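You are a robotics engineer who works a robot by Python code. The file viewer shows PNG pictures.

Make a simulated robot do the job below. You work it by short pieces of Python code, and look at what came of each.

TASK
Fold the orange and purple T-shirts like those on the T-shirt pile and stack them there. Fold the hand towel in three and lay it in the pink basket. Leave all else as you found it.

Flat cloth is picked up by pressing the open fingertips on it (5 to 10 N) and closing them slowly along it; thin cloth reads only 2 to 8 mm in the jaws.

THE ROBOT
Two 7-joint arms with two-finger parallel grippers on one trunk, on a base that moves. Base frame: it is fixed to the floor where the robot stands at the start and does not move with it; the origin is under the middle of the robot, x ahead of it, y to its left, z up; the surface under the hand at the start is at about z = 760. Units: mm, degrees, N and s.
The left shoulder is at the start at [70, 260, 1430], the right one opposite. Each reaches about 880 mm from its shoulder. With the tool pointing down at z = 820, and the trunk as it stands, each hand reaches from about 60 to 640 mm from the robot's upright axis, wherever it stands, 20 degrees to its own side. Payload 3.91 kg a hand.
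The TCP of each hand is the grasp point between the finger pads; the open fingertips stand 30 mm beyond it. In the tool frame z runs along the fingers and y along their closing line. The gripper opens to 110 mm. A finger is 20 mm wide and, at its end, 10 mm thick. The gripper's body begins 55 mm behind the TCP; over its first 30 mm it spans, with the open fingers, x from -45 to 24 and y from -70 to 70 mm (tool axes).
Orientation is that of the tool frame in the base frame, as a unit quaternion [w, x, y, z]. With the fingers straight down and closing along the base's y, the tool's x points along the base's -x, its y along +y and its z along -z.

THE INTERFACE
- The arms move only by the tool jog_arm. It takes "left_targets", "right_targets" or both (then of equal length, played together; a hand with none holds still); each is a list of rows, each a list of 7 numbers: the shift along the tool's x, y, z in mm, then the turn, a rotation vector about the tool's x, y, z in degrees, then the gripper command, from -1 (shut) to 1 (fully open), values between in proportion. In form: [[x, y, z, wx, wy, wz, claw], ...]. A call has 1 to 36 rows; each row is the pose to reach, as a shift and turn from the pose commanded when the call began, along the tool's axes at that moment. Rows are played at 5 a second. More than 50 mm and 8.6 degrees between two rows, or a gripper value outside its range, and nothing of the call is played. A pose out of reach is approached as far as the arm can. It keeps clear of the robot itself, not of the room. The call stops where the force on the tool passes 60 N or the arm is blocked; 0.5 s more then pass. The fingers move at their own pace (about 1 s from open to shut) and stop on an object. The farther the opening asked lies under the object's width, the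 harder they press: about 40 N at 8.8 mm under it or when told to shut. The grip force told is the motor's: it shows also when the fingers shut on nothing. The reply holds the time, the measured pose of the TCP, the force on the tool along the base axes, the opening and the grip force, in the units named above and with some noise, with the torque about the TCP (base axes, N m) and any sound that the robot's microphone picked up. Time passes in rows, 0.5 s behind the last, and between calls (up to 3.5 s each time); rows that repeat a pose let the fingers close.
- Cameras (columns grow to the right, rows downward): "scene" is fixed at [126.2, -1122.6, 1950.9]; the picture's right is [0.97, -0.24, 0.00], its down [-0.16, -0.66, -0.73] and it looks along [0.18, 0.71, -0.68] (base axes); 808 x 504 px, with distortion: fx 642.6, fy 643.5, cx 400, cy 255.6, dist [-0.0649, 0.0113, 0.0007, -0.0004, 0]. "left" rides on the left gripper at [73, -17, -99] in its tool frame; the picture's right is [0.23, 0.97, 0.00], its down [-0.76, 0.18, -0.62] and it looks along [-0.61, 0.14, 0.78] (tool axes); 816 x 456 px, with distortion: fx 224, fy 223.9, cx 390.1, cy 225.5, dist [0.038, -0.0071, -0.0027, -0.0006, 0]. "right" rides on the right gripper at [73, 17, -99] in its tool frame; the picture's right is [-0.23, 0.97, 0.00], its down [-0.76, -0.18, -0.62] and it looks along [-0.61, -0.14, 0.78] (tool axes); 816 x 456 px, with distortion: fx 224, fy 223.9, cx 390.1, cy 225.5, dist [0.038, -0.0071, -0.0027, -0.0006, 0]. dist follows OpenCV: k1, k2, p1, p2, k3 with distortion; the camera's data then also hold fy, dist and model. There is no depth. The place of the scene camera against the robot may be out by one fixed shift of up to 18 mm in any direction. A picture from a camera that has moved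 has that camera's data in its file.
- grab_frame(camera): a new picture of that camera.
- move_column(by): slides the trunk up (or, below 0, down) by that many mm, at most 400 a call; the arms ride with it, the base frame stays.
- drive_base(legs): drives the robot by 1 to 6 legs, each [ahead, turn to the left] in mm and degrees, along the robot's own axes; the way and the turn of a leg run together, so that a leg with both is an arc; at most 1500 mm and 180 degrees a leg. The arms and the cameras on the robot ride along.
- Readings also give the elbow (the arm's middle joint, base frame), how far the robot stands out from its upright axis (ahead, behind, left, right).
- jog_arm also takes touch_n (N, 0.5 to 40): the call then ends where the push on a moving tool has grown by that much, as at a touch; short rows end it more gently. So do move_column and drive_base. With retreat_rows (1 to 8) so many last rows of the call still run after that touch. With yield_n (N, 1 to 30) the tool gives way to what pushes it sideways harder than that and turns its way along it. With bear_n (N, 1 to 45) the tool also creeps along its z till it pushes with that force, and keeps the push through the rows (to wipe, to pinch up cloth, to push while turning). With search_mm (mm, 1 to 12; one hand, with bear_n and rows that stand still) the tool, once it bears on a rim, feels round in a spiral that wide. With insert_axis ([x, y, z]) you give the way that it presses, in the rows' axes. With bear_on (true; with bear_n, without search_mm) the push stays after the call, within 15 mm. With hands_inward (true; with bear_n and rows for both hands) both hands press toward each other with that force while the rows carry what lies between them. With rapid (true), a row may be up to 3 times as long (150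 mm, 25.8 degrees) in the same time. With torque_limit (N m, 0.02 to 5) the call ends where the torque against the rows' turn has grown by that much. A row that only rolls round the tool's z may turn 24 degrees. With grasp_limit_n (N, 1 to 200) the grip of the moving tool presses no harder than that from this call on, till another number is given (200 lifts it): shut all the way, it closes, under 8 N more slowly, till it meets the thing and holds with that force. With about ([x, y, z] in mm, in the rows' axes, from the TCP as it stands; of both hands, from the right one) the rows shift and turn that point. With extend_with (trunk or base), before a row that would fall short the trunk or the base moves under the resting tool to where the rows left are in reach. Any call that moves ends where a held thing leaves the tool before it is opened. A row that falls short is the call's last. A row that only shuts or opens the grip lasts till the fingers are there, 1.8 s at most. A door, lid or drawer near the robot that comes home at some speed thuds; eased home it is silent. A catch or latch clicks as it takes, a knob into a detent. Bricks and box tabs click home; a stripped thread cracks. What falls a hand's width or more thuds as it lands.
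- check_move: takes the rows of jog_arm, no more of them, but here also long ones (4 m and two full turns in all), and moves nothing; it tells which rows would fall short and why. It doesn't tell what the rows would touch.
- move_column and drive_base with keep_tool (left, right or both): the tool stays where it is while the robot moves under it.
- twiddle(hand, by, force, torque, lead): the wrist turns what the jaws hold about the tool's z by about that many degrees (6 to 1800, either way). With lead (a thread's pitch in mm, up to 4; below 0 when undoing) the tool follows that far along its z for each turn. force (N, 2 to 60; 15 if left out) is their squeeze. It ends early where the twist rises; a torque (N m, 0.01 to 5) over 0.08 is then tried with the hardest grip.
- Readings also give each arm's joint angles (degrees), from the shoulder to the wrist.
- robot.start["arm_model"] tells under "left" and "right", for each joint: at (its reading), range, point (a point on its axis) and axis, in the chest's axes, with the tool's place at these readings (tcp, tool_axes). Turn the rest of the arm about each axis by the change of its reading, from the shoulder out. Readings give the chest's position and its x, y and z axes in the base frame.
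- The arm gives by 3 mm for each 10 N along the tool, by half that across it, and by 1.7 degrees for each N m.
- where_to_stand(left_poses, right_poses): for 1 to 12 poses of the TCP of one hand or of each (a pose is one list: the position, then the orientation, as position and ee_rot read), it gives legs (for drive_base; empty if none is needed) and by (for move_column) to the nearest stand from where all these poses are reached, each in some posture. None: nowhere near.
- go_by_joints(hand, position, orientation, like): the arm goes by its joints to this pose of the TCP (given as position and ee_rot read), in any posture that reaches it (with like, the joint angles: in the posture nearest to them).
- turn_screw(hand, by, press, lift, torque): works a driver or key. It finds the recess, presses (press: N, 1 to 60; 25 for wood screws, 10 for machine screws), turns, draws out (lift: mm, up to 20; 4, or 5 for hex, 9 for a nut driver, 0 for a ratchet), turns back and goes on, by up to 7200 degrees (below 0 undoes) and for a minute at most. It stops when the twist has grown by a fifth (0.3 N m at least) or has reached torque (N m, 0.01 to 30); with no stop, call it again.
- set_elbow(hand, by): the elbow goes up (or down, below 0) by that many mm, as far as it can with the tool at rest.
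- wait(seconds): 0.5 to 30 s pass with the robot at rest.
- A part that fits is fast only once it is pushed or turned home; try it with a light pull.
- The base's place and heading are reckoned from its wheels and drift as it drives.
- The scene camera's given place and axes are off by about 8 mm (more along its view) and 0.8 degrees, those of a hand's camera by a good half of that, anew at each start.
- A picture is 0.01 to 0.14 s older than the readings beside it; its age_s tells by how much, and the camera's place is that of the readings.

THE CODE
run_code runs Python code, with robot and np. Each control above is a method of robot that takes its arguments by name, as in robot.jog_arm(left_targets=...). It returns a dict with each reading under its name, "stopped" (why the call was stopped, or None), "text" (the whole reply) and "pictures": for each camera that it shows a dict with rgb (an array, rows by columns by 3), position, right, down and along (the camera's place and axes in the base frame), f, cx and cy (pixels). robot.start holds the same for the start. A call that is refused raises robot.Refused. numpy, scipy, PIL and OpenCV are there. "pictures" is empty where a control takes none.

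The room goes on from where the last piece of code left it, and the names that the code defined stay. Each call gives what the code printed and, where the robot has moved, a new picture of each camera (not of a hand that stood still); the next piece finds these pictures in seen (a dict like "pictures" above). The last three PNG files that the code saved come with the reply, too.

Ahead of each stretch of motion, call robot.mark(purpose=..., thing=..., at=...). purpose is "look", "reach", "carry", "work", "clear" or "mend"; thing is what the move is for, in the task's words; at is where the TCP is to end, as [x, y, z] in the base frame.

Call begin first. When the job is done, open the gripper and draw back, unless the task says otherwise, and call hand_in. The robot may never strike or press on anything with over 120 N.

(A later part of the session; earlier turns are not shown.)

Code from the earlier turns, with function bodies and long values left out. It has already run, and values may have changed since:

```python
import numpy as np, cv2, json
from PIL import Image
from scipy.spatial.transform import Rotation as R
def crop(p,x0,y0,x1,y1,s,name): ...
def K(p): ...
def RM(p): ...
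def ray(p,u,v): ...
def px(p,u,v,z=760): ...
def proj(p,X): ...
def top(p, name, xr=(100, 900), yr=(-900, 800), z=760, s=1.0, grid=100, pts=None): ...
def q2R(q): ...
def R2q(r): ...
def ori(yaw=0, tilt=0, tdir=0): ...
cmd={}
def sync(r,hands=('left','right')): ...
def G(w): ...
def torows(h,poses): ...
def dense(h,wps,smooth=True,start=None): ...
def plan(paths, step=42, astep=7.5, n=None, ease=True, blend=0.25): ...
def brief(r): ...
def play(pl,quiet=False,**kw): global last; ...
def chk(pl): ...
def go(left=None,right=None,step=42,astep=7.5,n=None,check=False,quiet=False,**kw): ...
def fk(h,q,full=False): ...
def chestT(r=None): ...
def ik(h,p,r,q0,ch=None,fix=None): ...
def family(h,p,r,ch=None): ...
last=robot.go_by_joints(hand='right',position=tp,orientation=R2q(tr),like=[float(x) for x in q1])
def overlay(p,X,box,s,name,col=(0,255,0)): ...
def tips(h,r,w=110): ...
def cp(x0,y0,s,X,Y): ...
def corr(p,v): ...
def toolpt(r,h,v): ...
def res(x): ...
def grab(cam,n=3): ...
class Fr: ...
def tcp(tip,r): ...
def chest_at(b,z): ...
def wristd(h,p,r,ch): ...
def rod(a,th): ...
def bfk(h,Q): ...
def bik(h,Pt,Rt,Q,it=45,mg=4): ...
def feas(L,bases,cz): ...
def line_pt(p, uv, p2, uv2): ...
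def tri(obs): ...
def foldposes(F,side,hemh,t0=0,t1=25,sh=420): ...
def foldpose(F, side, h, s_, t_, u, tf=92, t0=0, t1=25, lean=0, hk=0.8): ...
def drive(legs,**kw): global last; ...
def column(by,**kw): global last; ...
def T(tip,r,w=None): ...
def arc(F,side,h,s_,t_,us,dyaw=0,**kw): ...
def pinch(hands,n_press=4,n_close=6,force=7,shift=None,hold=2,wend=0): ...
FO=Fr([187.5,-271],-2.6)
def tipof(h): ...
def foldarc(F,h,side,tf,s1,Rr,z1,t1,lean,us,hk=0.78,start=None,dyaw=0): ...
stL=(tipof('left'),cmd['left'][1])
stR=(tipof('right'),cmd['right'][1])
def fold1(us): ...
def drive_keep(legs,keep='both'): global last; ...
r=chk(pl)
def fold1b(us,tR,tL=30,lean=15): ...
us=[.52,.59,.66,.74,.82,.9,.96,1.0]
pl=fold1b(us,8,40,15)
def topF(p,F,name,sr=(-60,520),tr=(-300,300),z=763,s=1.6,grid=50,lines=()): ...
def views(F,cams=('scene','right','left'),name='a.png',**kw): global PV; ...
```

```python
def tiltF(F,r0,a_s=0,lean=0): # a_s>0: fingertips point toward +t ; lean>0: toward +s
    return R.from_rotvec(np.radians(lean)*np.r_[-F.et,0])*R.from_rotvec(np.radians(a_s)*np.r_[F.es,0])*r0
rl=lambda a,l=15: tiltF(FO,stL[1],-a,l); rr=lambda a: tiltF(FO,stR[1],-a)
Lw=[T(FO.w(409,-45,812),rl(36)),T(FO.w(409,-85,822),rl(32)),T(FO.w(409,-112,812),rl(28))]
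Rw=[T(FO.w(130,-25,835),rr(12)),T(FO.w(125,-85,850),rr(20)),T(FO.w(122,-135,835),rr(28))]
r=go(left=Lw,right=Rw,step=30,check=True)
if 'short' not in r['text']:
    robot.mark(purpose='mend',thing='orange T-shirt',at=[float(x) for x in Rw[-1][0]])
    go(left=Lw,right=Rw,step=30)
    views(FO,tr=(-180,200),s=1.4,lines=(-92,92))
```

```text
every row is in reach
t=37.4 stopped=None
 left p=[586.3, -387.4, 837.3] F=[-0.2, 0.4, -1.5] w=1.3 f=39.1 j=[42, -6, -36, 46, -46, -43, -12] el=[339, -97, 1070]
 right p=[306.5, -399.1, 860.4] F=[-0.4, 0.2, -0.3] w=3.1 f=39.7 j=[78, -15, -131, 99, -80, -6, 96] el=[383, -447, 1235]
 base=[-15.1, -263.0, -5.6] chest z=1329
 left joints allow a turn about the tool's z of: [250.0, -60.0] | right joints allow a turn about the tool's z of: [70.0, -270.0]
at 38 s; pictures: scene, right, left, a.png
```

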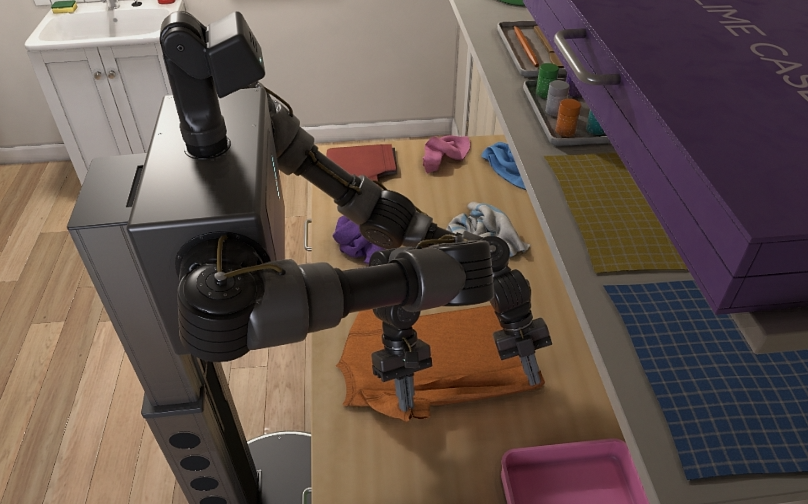

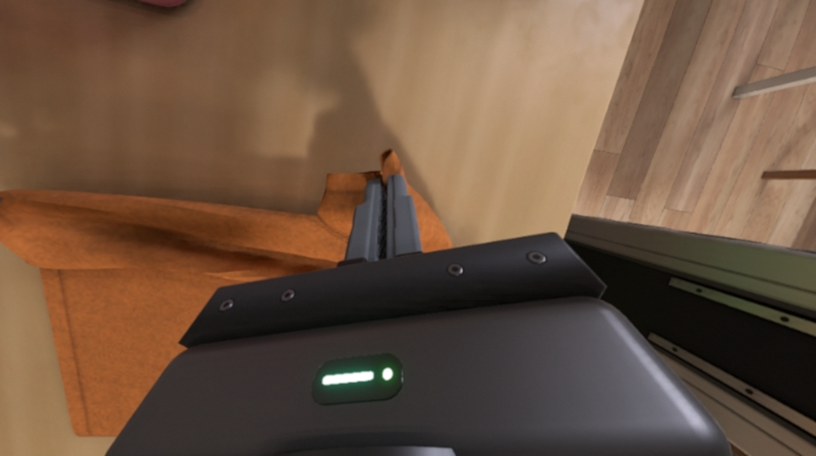

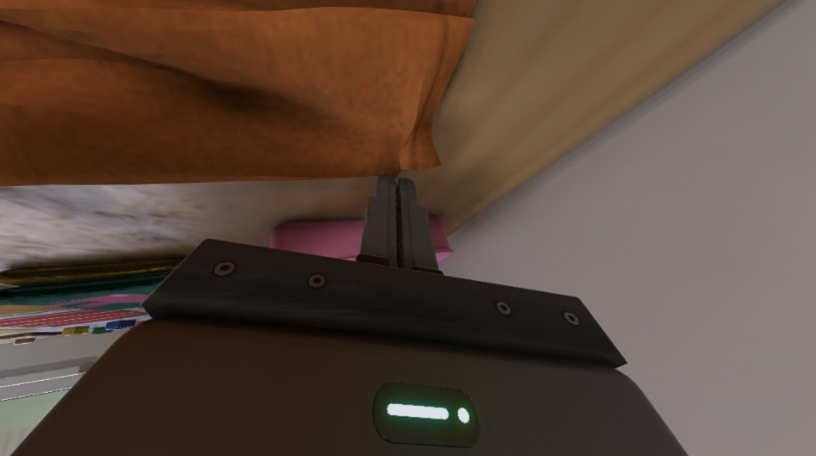

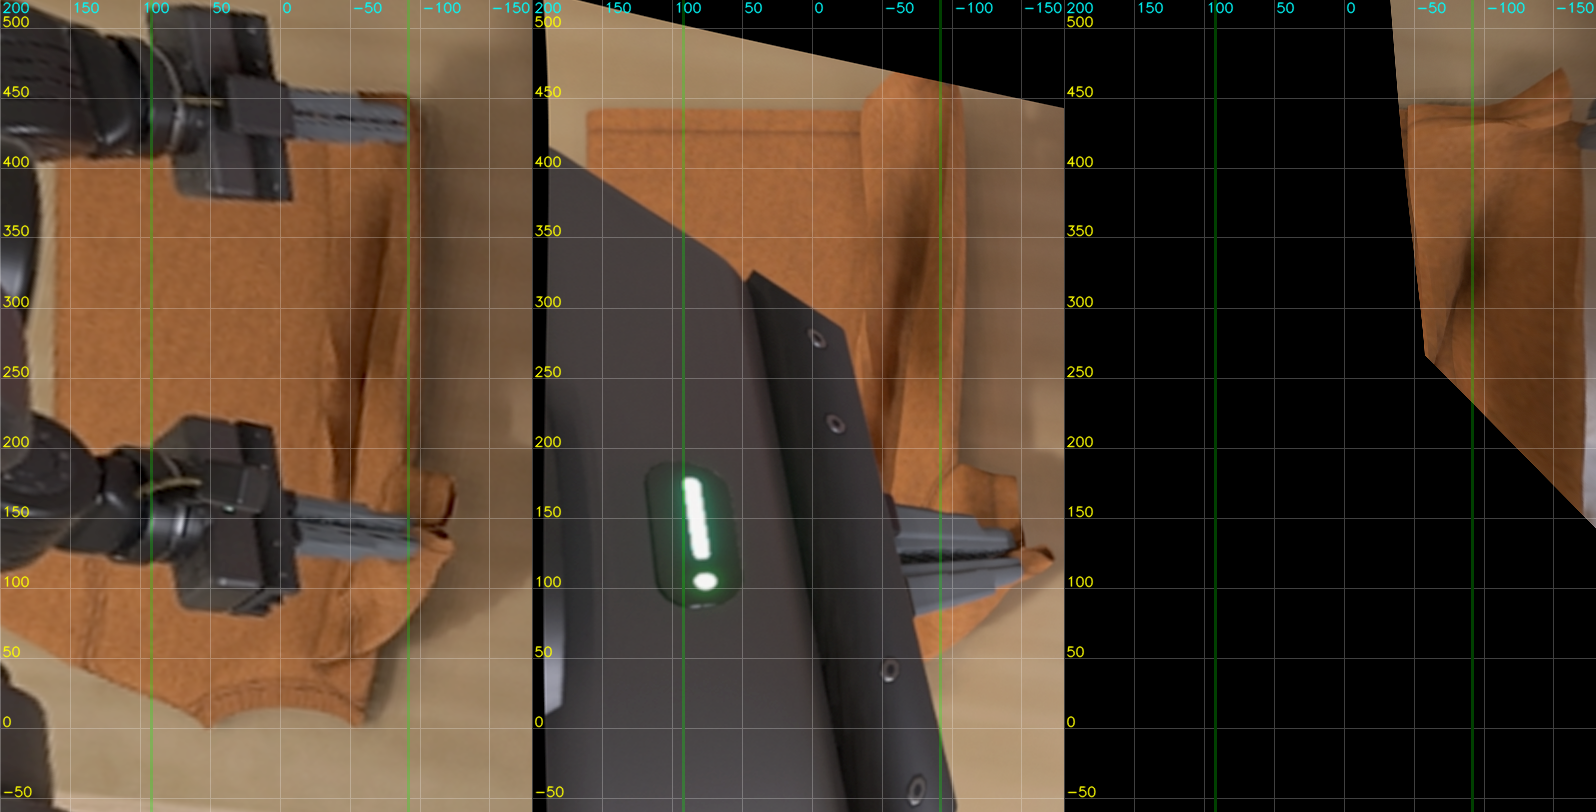

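```python
Lw=[T(FO.w(409,-135,797),rl(28)),T(FO.w(408,-146,783),rl(28))]
Rw=[T(FO.w(122,-180,815),rr(28)),T(FO.w(122,-216,785),rr(28))]
r=go(left=Lw,right=Rw,step=25,check=True)
if 'short' not in r['text']:
    robot.mark(purpose='mend',thing='orange T-shirt',at=[float(x) for x in Rw[-1][0]])
    go(left=Lw,right=Rw,step=25)
    views(FO,tr=(-250,200),s=1.2,lines=(-92,92))
```

```text
every row is in reach
t=39.3 stopped=None
 left p=[580.7, -421.4, 808.7] F=[-0.2, -0.4, 0.2] w=1.3 f=38.8 j=[45, -12, -39, 31, -36, -35, -19] el=[342, -138, 1091]
 right p=[299.7, -480.0, 811.5] F=[0.3, -0.1, 0.0] w=3.1 f=40.6 j=[74, -6, -139, 100, -74, -16, 91] el=[387, -508, 1204]
 base=[-15.1, -263.0, -5.6] chest z=1329
 left joints allow a turn about the tool's z of: [250.0, -40.0] | right joints allow a turn about the tool's z of: [80.0, -260.0]
at 39 s; pictures: scene, right, left, a.png
```

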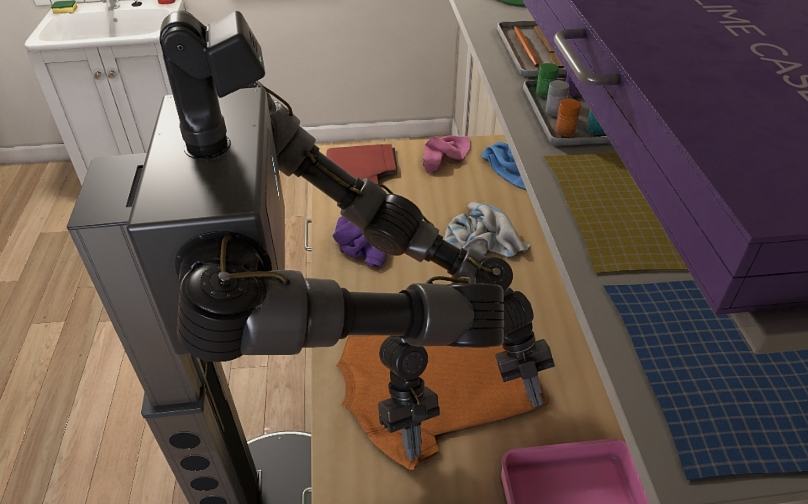

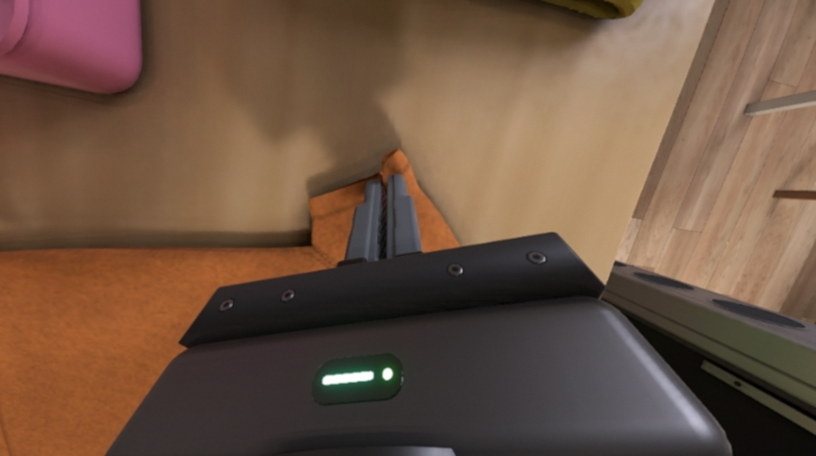

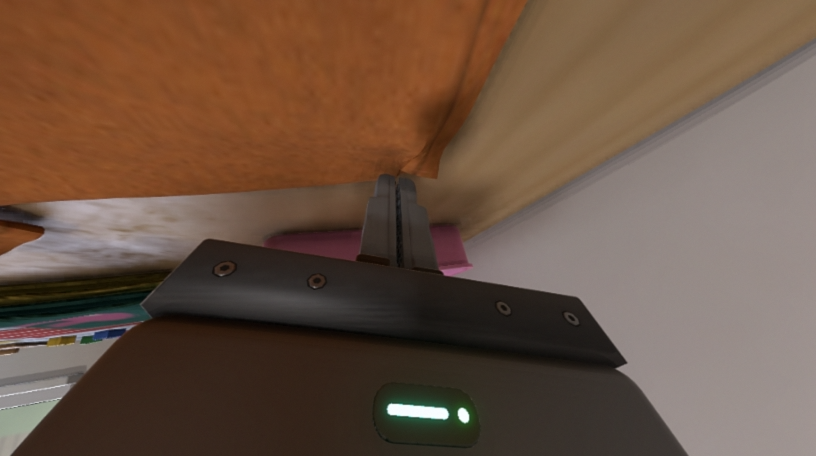

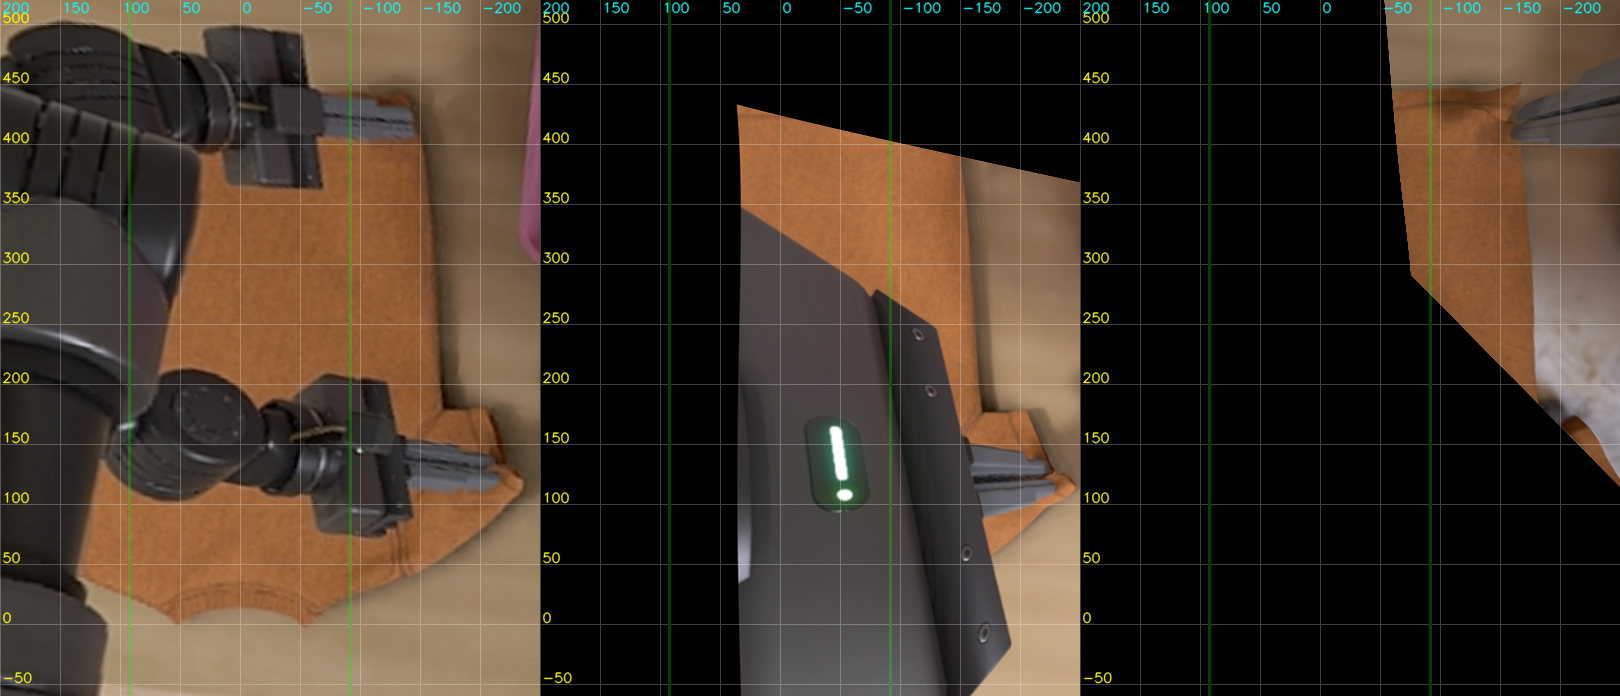

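```python
r1=ori(FO.a+195)
Rw=[T(FO.w(124,-219,773),rr(12),0),T(FO.w(124,-219,778),rr(6),26),T(FO.w(130,-225,812),ori(FO.a+130),28),T(FO.w(140,-232,822),r1,28)]
r=go(right=Rw,check=True)
if 'short' not in r['text']:
    robot.mark(purpose='mend',thing='orange T-shirt',at=[float(x) for x in Rw[-1][0]])
    go(right=Rw,astep=8)
    views(FO,cams=('scene','right'),sr=(-50,300),tr=(-320,0),s=2.2,lines=(-92,))
```

```text
every row is in reach
t=42.8 stopped=None
 left p=[580.3, -421.7, 808.4] F=[-0.3, -0.7, 0.3] w=1.3 f=39.3 j=[45, -12, -39, 32, -37, -35, -19] el=[342, -139, 1090]
 right p=[316.6, -511.4, 853.0] F=[0.4, -0.4, 0.2] w=27.3 f=0.0 j=[77, 28, -124, 117, -58, -28, -23] el=[345, -716, 1237]
 base=[-15.1, -263.0, -5.6] chest z=1329
 right joints allow a turn about the tool's z of: [200.0, -150.0]
at 43 s; pictures: scene, right, a.png
```

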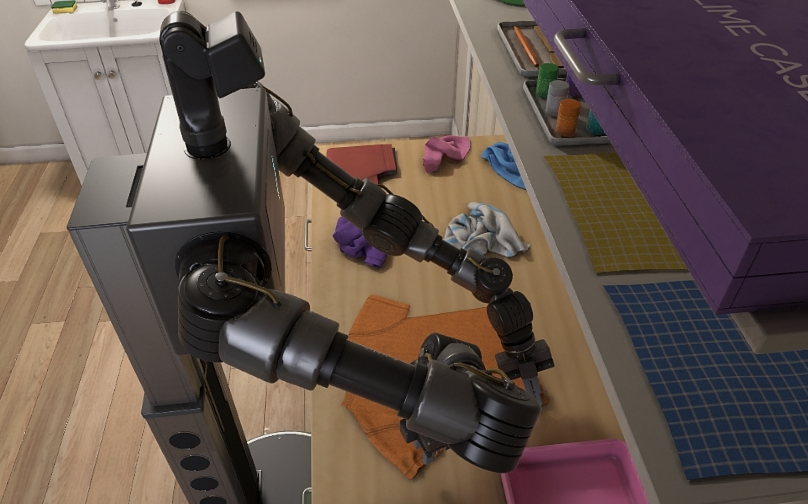

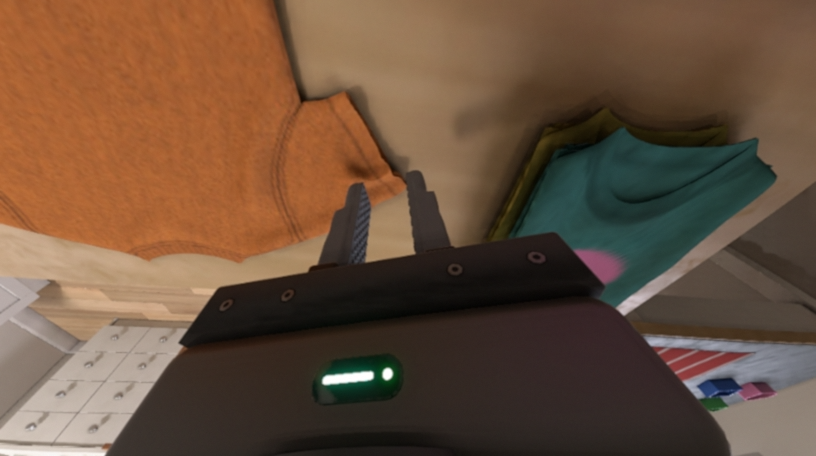

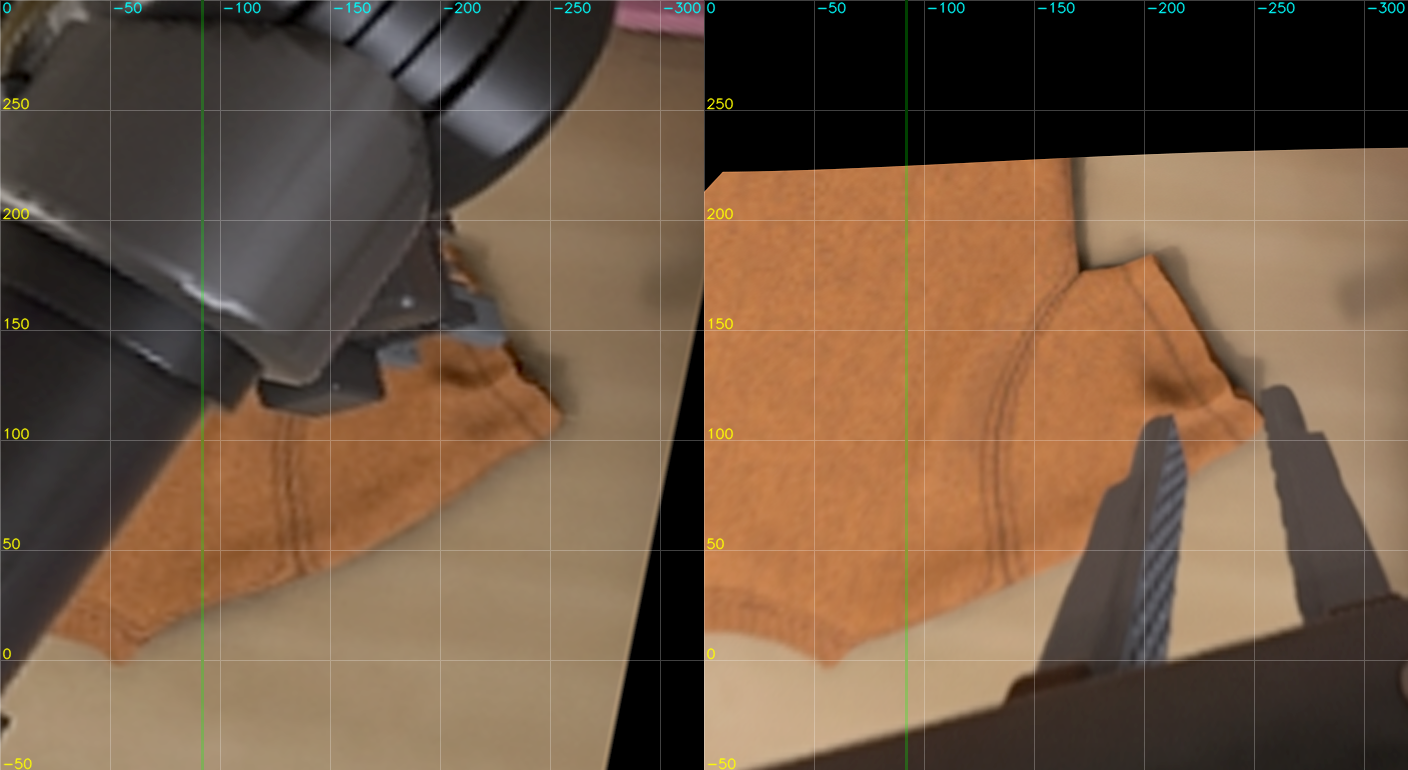

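```python
r1=ori(FO.a+205)
Rg=T(FO.w(131,-215,767),r1,28)
robot.mark(purpose='reach',thing='orange T-shirt',at=[float(x) for x in Rg[0]])
go(right=[Rg],step=30,quiet=True)
pinch(['right'],n_press=3,n_close=5,shift={'right':r1.apply([0,-12,0])})
pR=grab('right'); crop(pR,290,90,490,240,5,'a.png'); print(FO.l(tipof('right')))
```

```text
t=46.0 stopped=None
 left p=[581.3, -420.2, 808.5] F=[-0.1, -0.8, -0.1] w=1.3 f=38.5 j=[45, -12, -39, 32, -37, -35, -19] el=[342, -139, 1090]
 right p=[303.8, -484.3, 792.9] F=[1.7, -1.7, 6.8] w=2.9 f=40.4 j=[69, 22, -126, 108, -53, -31, -36] el=[345, -682, 1187]
 base=[-15.1, -263.0, -5.6] chest z=1329
 right joints allow a turn about the tool's z of: [220.0, -140.0]
[ 125.85620263 -207.80470702]
at 46 s; pictures: scene, right, a.png
```

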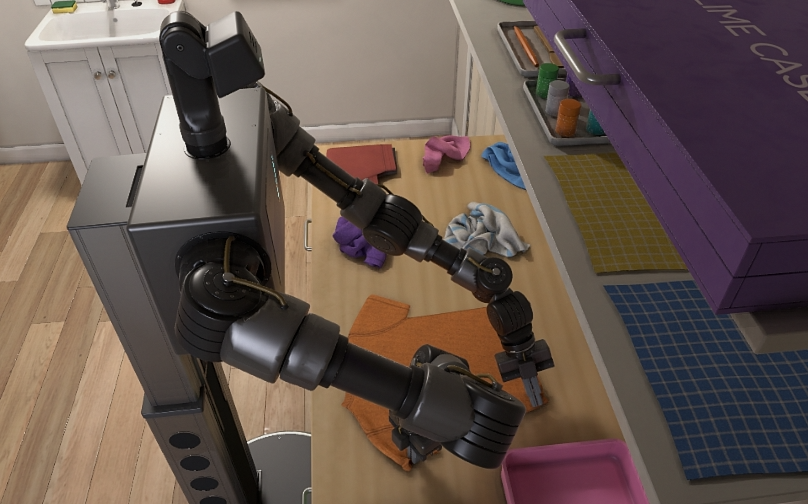

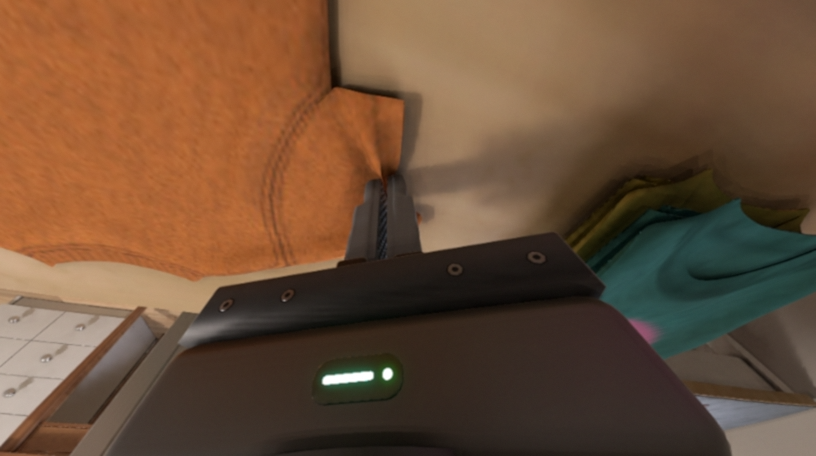

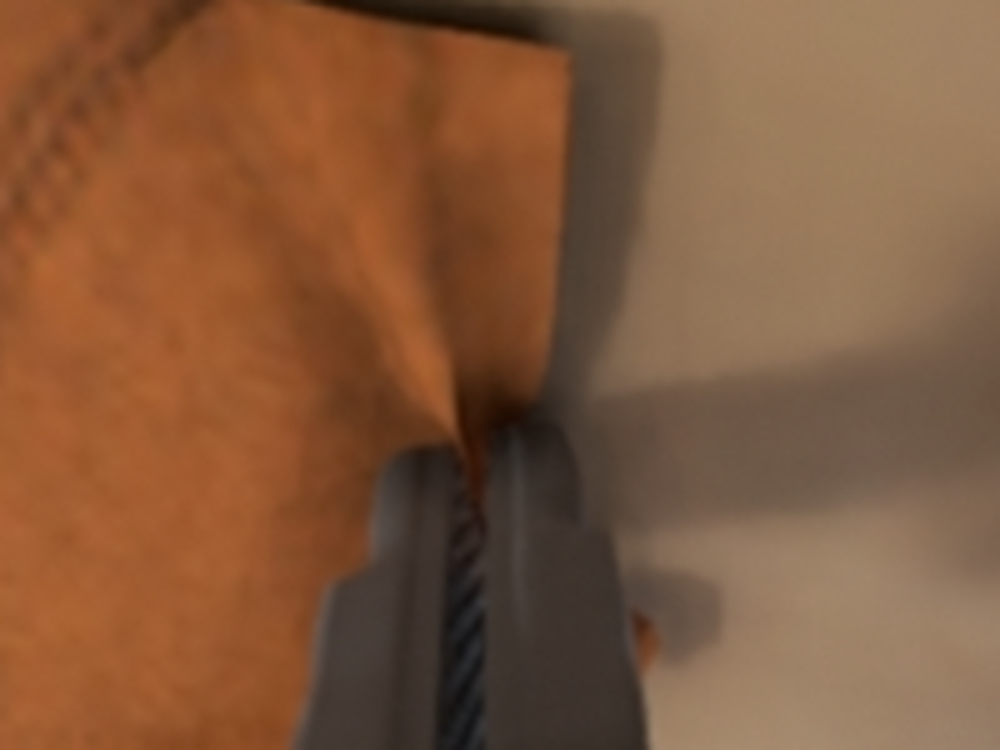

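```python
rq=lambda a: tiltF(FO,r1,-a)
Lw=[T(FO.w(408,-136,797),rl(28)),T(FO.w(408,-118,812),rl(30)),T(FO.w(408,-92,818),rl(34)),T(FO.w(408,-66,808),rl(38)),T(FO.w(408,-46,790),rl(42))]
Rw=[T(FO.w(126,-188,812),rq(6)),T(FO.w(126,-148,855),rq(14)),T(FO.w(126,-92,868),rq(18)),T(FO.w(126,-42,838),rq(15)),T(FO.w(126,-8,795),rq(12))]
r=go(left=Lw,right=Rw,step=30,check=True)
if 'short' not in r['text']:
    robot.mark(purpose='work',thing='orange T-shirt',at=[float(x) for x in Rw[-1][0]])
    go(left=Lw,right=Rw,step=30)
    views(FO,tr=(-180,200),s=1.4,lines=(-92,92))
```

```text
every row is in reach
t=48.9 stopped=None
 left p=[587.3, -317.2, 813.3] F=[0.0, 0.0, -0.8] w=1.3 f=39.2 j=[39, 2, -29, 44, -53, -24, -19] el=[334, -38, 1052]
 right p=[314.2, -276.5, 820.4] F=[0.5, 0.3, 0.3] w=2.9 f=40.3 j=[72, -20, -126, 85, -71, -11, -10] el=[368, -415, 1204]
 base=[-15.1, -263.0, -5.6] chest z=1329
 left joints allow a turn about the tool's z of: [240.0, -130.0] | right joints allow a turn about the tool's z of: [180.0, -160.0]
at 49 s; pictures: scene, right, left, a.png
```

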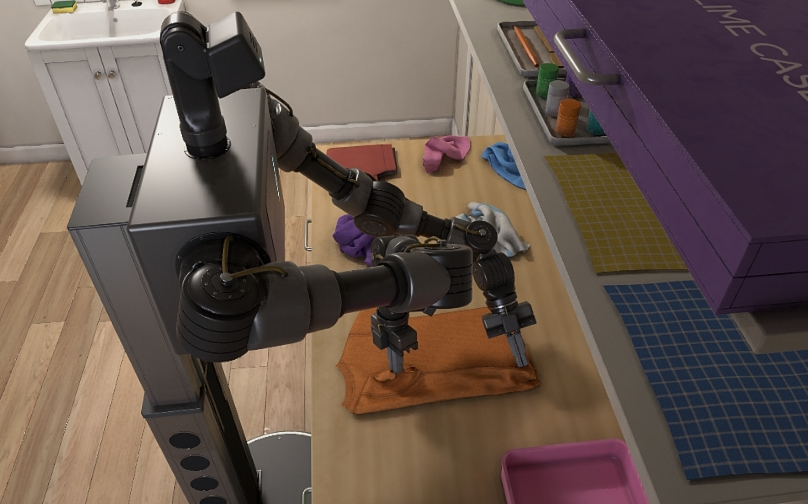

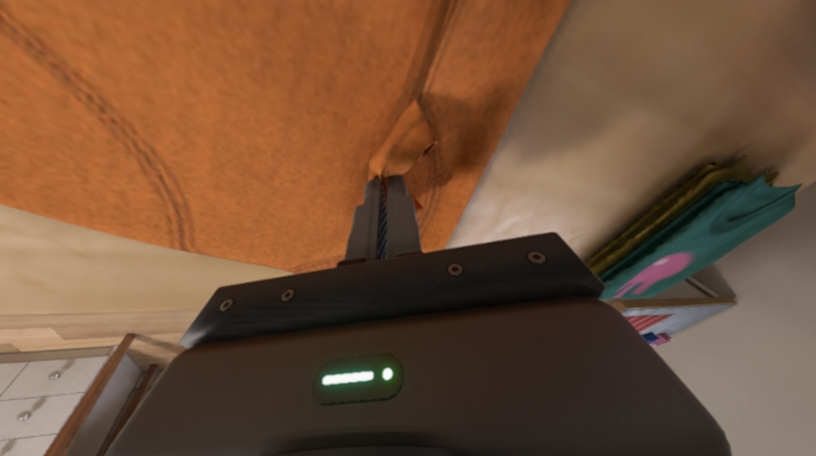

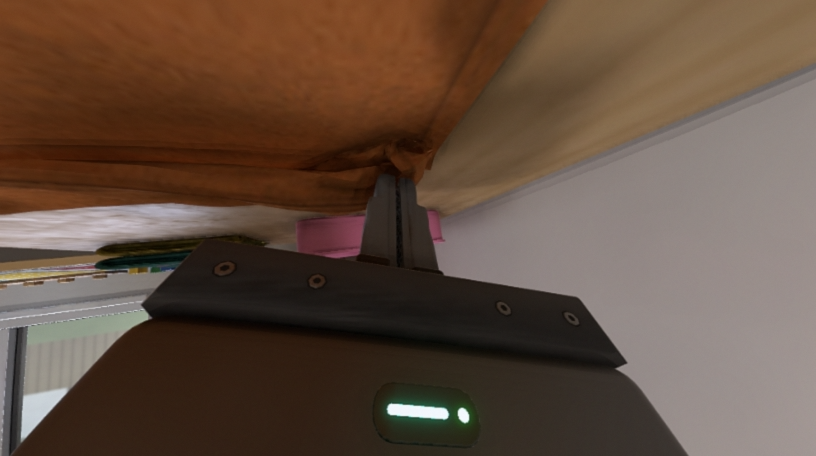

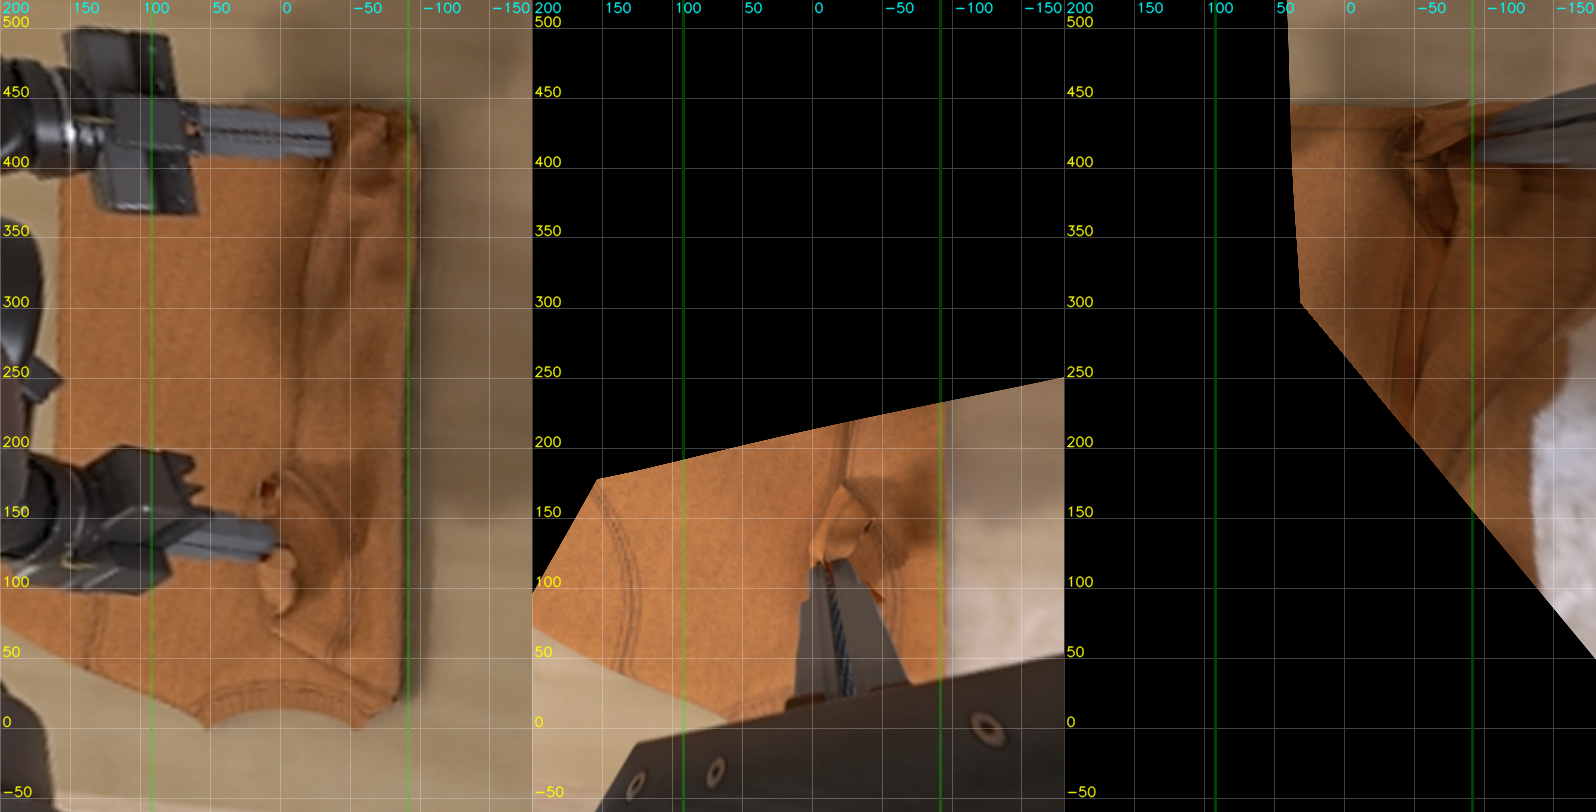

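```python
Lw=[T(FO.w(408,-36,782),rl(44),0),T(FO.w(408,-33,782),rl(44),22),T(FO.w(408,-10,786),rl(42),26),T(FO.w(405,25,815),rl(30),28),T(FO.w(395,70,880),rl(12),28)]
Rw=[T(FO.w(126,4,783),rq(10),0),T(FO.w(126,12,783),rq(8),16),T(FO.w(126,45,781),rq(0),22),T(FO.w(126,75,790),rq(-10),26),T(FO.w(135,60,880),rq(-10),28)]
r=go(left=Lw,right=Rw,step=25,check=True)
if 'short' not in r['text']:
    robot.mark(purpose='clear',thing='orange T-shirt',at=[float(x) for x in Rw[-1][0]])
    go(left=Lw,right=Rw,step=25)
    views(FO,tr=(-150,280),s=1.25,lines=(-92,92))
```

```text
every row is in reach
t=51.5 stopped=None
 left p=[579.4, -212.5, 908.1] F=[0.2, -0.4, 0.7] w=28.4 f=0.1 j=[48, 15, -45, 76, -83, -49, 33] el=[379, 28, 1099]
 right p=[323.7, -222.4, 906.4] F=[-0.1, 0.2, -0.5] w=28.0 f=0.0 j=[75, -8, -108, 101, -67, -20, -12] el=[387, -490, 1223]
 base=[-15.1, -263.0, -5.6] chest z=1329
 left joints allow a turn about the tool's z of: [250.0, -140.0] | right joints allow a turn about the tool's z of: [190.0, -170.0]
at 51 s; pictures: scene, right, left, a.png
```

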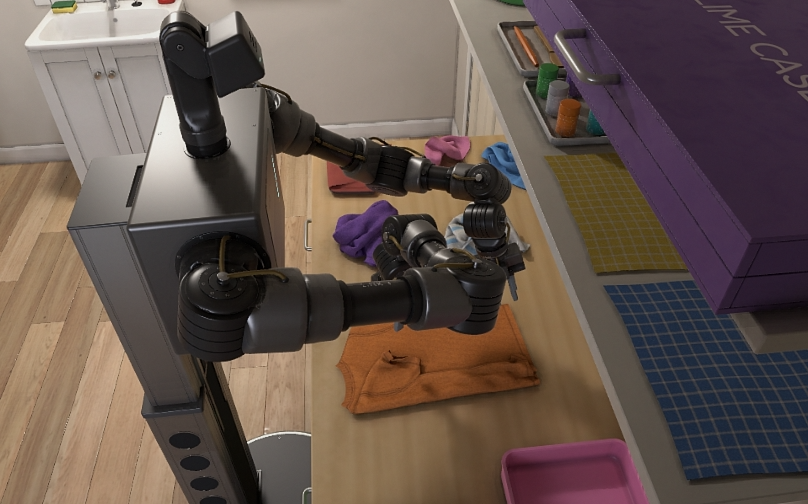

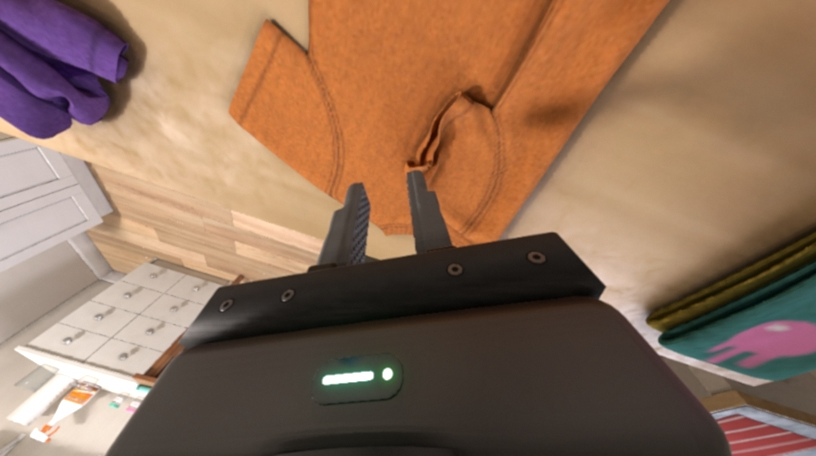

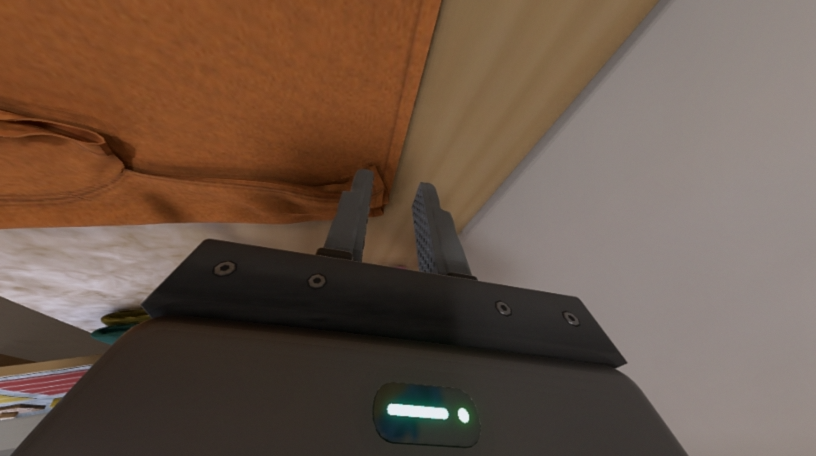

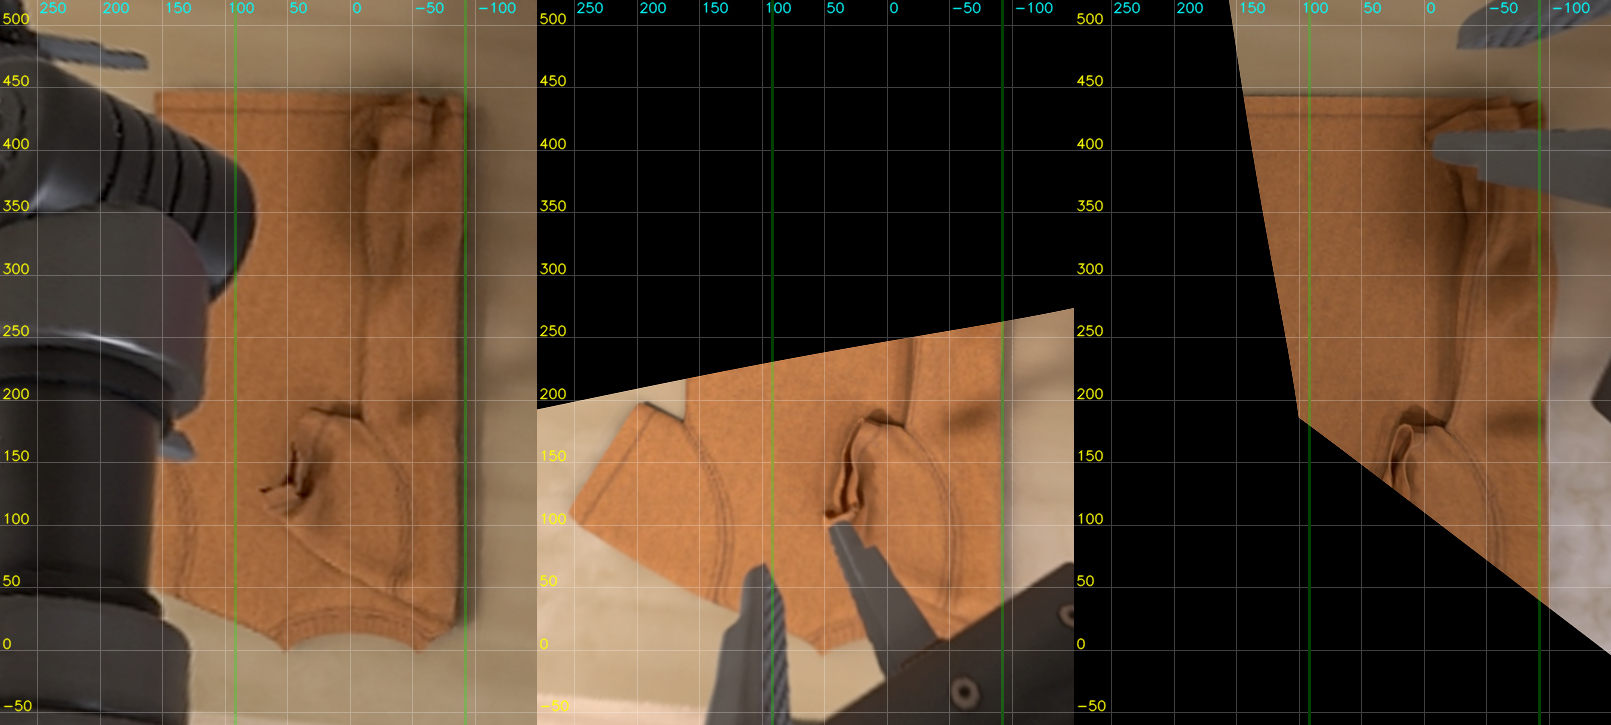

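```python
crop(PV['scene'],320,320,560,430,6,'a.png')
crop(PV['right'],380,50,580,250,5,'b.png')
def chkF(pl,b=None,cz=None):
    # check poses as if the base stood at b (x,y,heading) and chest at cz
    b0=last['robot x, y, heading']; b=b or b0; dz=0 if cz is None else last['chest position'][2]-cz
    Rz=R.from_euler('z',b0[2]-b[2],degrees=True)
    return chk({h:[(Rz.apply(np.array(p)-[b[0],b[1],0])+[b0[0],b0[1],dz],Rz*r,1 if g is None else g) for p,r,g in L] for h,L in pl.items()})
b0=last['robot x, y, heading']
rl0=ori(FO.a-205); rr0=ori(FO.a+180)
ql=lambda a: tiltF(FO,rl0,a); qr=lambda a,l=0: tiltF(FO,rr0,a,l)
Lw=[T(FO.w(135,215,850),ql(0)),T(FO.w(135,215,763),ql(0)),T(FO.w(130,148,855),ql(14)),T(FO.w(130,92,868),ql(18)),T(FO.w(130,42,838),ql(15)),T(FO.w(130,-8,785),ql(12)),T(FO.w(130,-60,785),ql(0))]
for lean in (0,20):
  for hd in (0,6,12,18):
    Rw=[T(FO.w(415,145,850),qr(0,lean)),T(FO.w(415,145,763),qr(0,lean)),T(FO.w(415,118,805),qr(20,lean)),T(FO.w(415,92,812),qr(30,15)),T(FO.w(415,66,802),qr(38,15)),T(FO.w(415,46,780),qr(42,15)),T(FO.w(415,10,785),qr(40,15))]
    print(lean,hd,end=' '); chkF({'left':Lw,'right':Rw},[b0[0],b0[1],hd])
```

```text
0 0 right hand would fall short: row 1, 2, 3 (row 1: joint 2 at its end (1 is at the shoulder); short by 96.0 mm and 10.0 degrees; another posture of the arm reaches the last pose; with extend_with the robot looks for a place from which the rows are in reach)
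0 6 left hand would fall short: row 6 (row 6: the arm would meet the robot's body; short by 6.0 mm and 0.0 degrees; the last pose is in reach with the trunk moved by -450.0 mm; with extend_with the robot looks for a place from which the rows are in reach)
right hand would fall short: row 1, 2, 3 (row 1: joint 2 at its end (1 is at the shoulder); short by 58.0 mm and 7.0 degrees; another posture of the arm reaches the last pose; with extend_with the robot looks for a place from which the rows are in reach)
0 12 left hand would fall short: row 6, 7 (row 6: joint 2, 5 at its end (1 is at the shoulder); short by 47.0 mm and 2.0 degrees; the last pose is in reach with the trunk moved by -550.0 mm; with extend_with the robot looks for a place from which the rows are in reach)
right hand would fall short: row 1, 2, 3 (row 1: joint 2, 3 at its end (1 is at the shoulder); short by 11.0 mm and 1.0 degrees; another posture of the arm reaches the last pose; with extend_with the robot looks for a place from which the rows are in reach)
0 18 left hand would fall short: row 5, 6, 7 (row 5: joint 2, 5 at its end (1 is at the shoulder); short by 56.0 mm and 3.0 degrees; no clear posture reaches the last pose from here; it does with the tool turned by [-23.0, -19.0, 0.0] degrees about the base axes; with extend_with the robot looks for a place from which the rows are in reach)
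right hand would fall short: row 2 (row 2: joint 3 at its end (1 is at the shoulder); short by 34.0 mm and 0.0 degrees; another posture of the arm reaches the last pose; with extend_with the robot looks for a place from which the rows are in reach)
20 0 right hand would fall short: row 1, 2, 3 (row 1: the arm would meet the robot's body; short by 38.0 mm and 5.0 degrees; another posture of the arm reaches the last pose; with extend_with the robot looks for a place from which the rows are in reach)
20 6 left hand would fall short: row 6 (row 6: the arm would meet the robot's body; short by 5.0 mm and 0.0 degrees; the last pose is in reach with the trunk moved by -450.0 mm; with extend_with the robot looks for a place from which the rows are in reach)
right hand would fall short: row 2 (row 2: the arm would meet the robot's body; short by 73.0 mm and 0.0 degrees; another posture of the arm reaches the last pose; with extend_with the robot looks for a place from which the rows are in reach)
20 12 left hand would fall short: row 6, 7 (row 6: joint 2, 5 at its end (1 is at the shoulder); short by 47.0 mm and 2.0 degrees; the last pose is in reach with the trunk moved by -550.0 mm; with extend_with the robot looks for a place from which the rows are in reach)
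20 18 left hand would fall short: row 5, 6, 7 (row 5: joint 2, 5 at its end (1 is at the shoulder); short by 58.0 mm and 3.0 degrees; no clear posture reaches the last pose from here; it does with the tool turned by [-23.0, -19.0, 0.0] degrees about the base axes; with extend_with the robot looks for a place from which the rows are in reach)
at 51 s; pictures: scene, a.png, b.png
```

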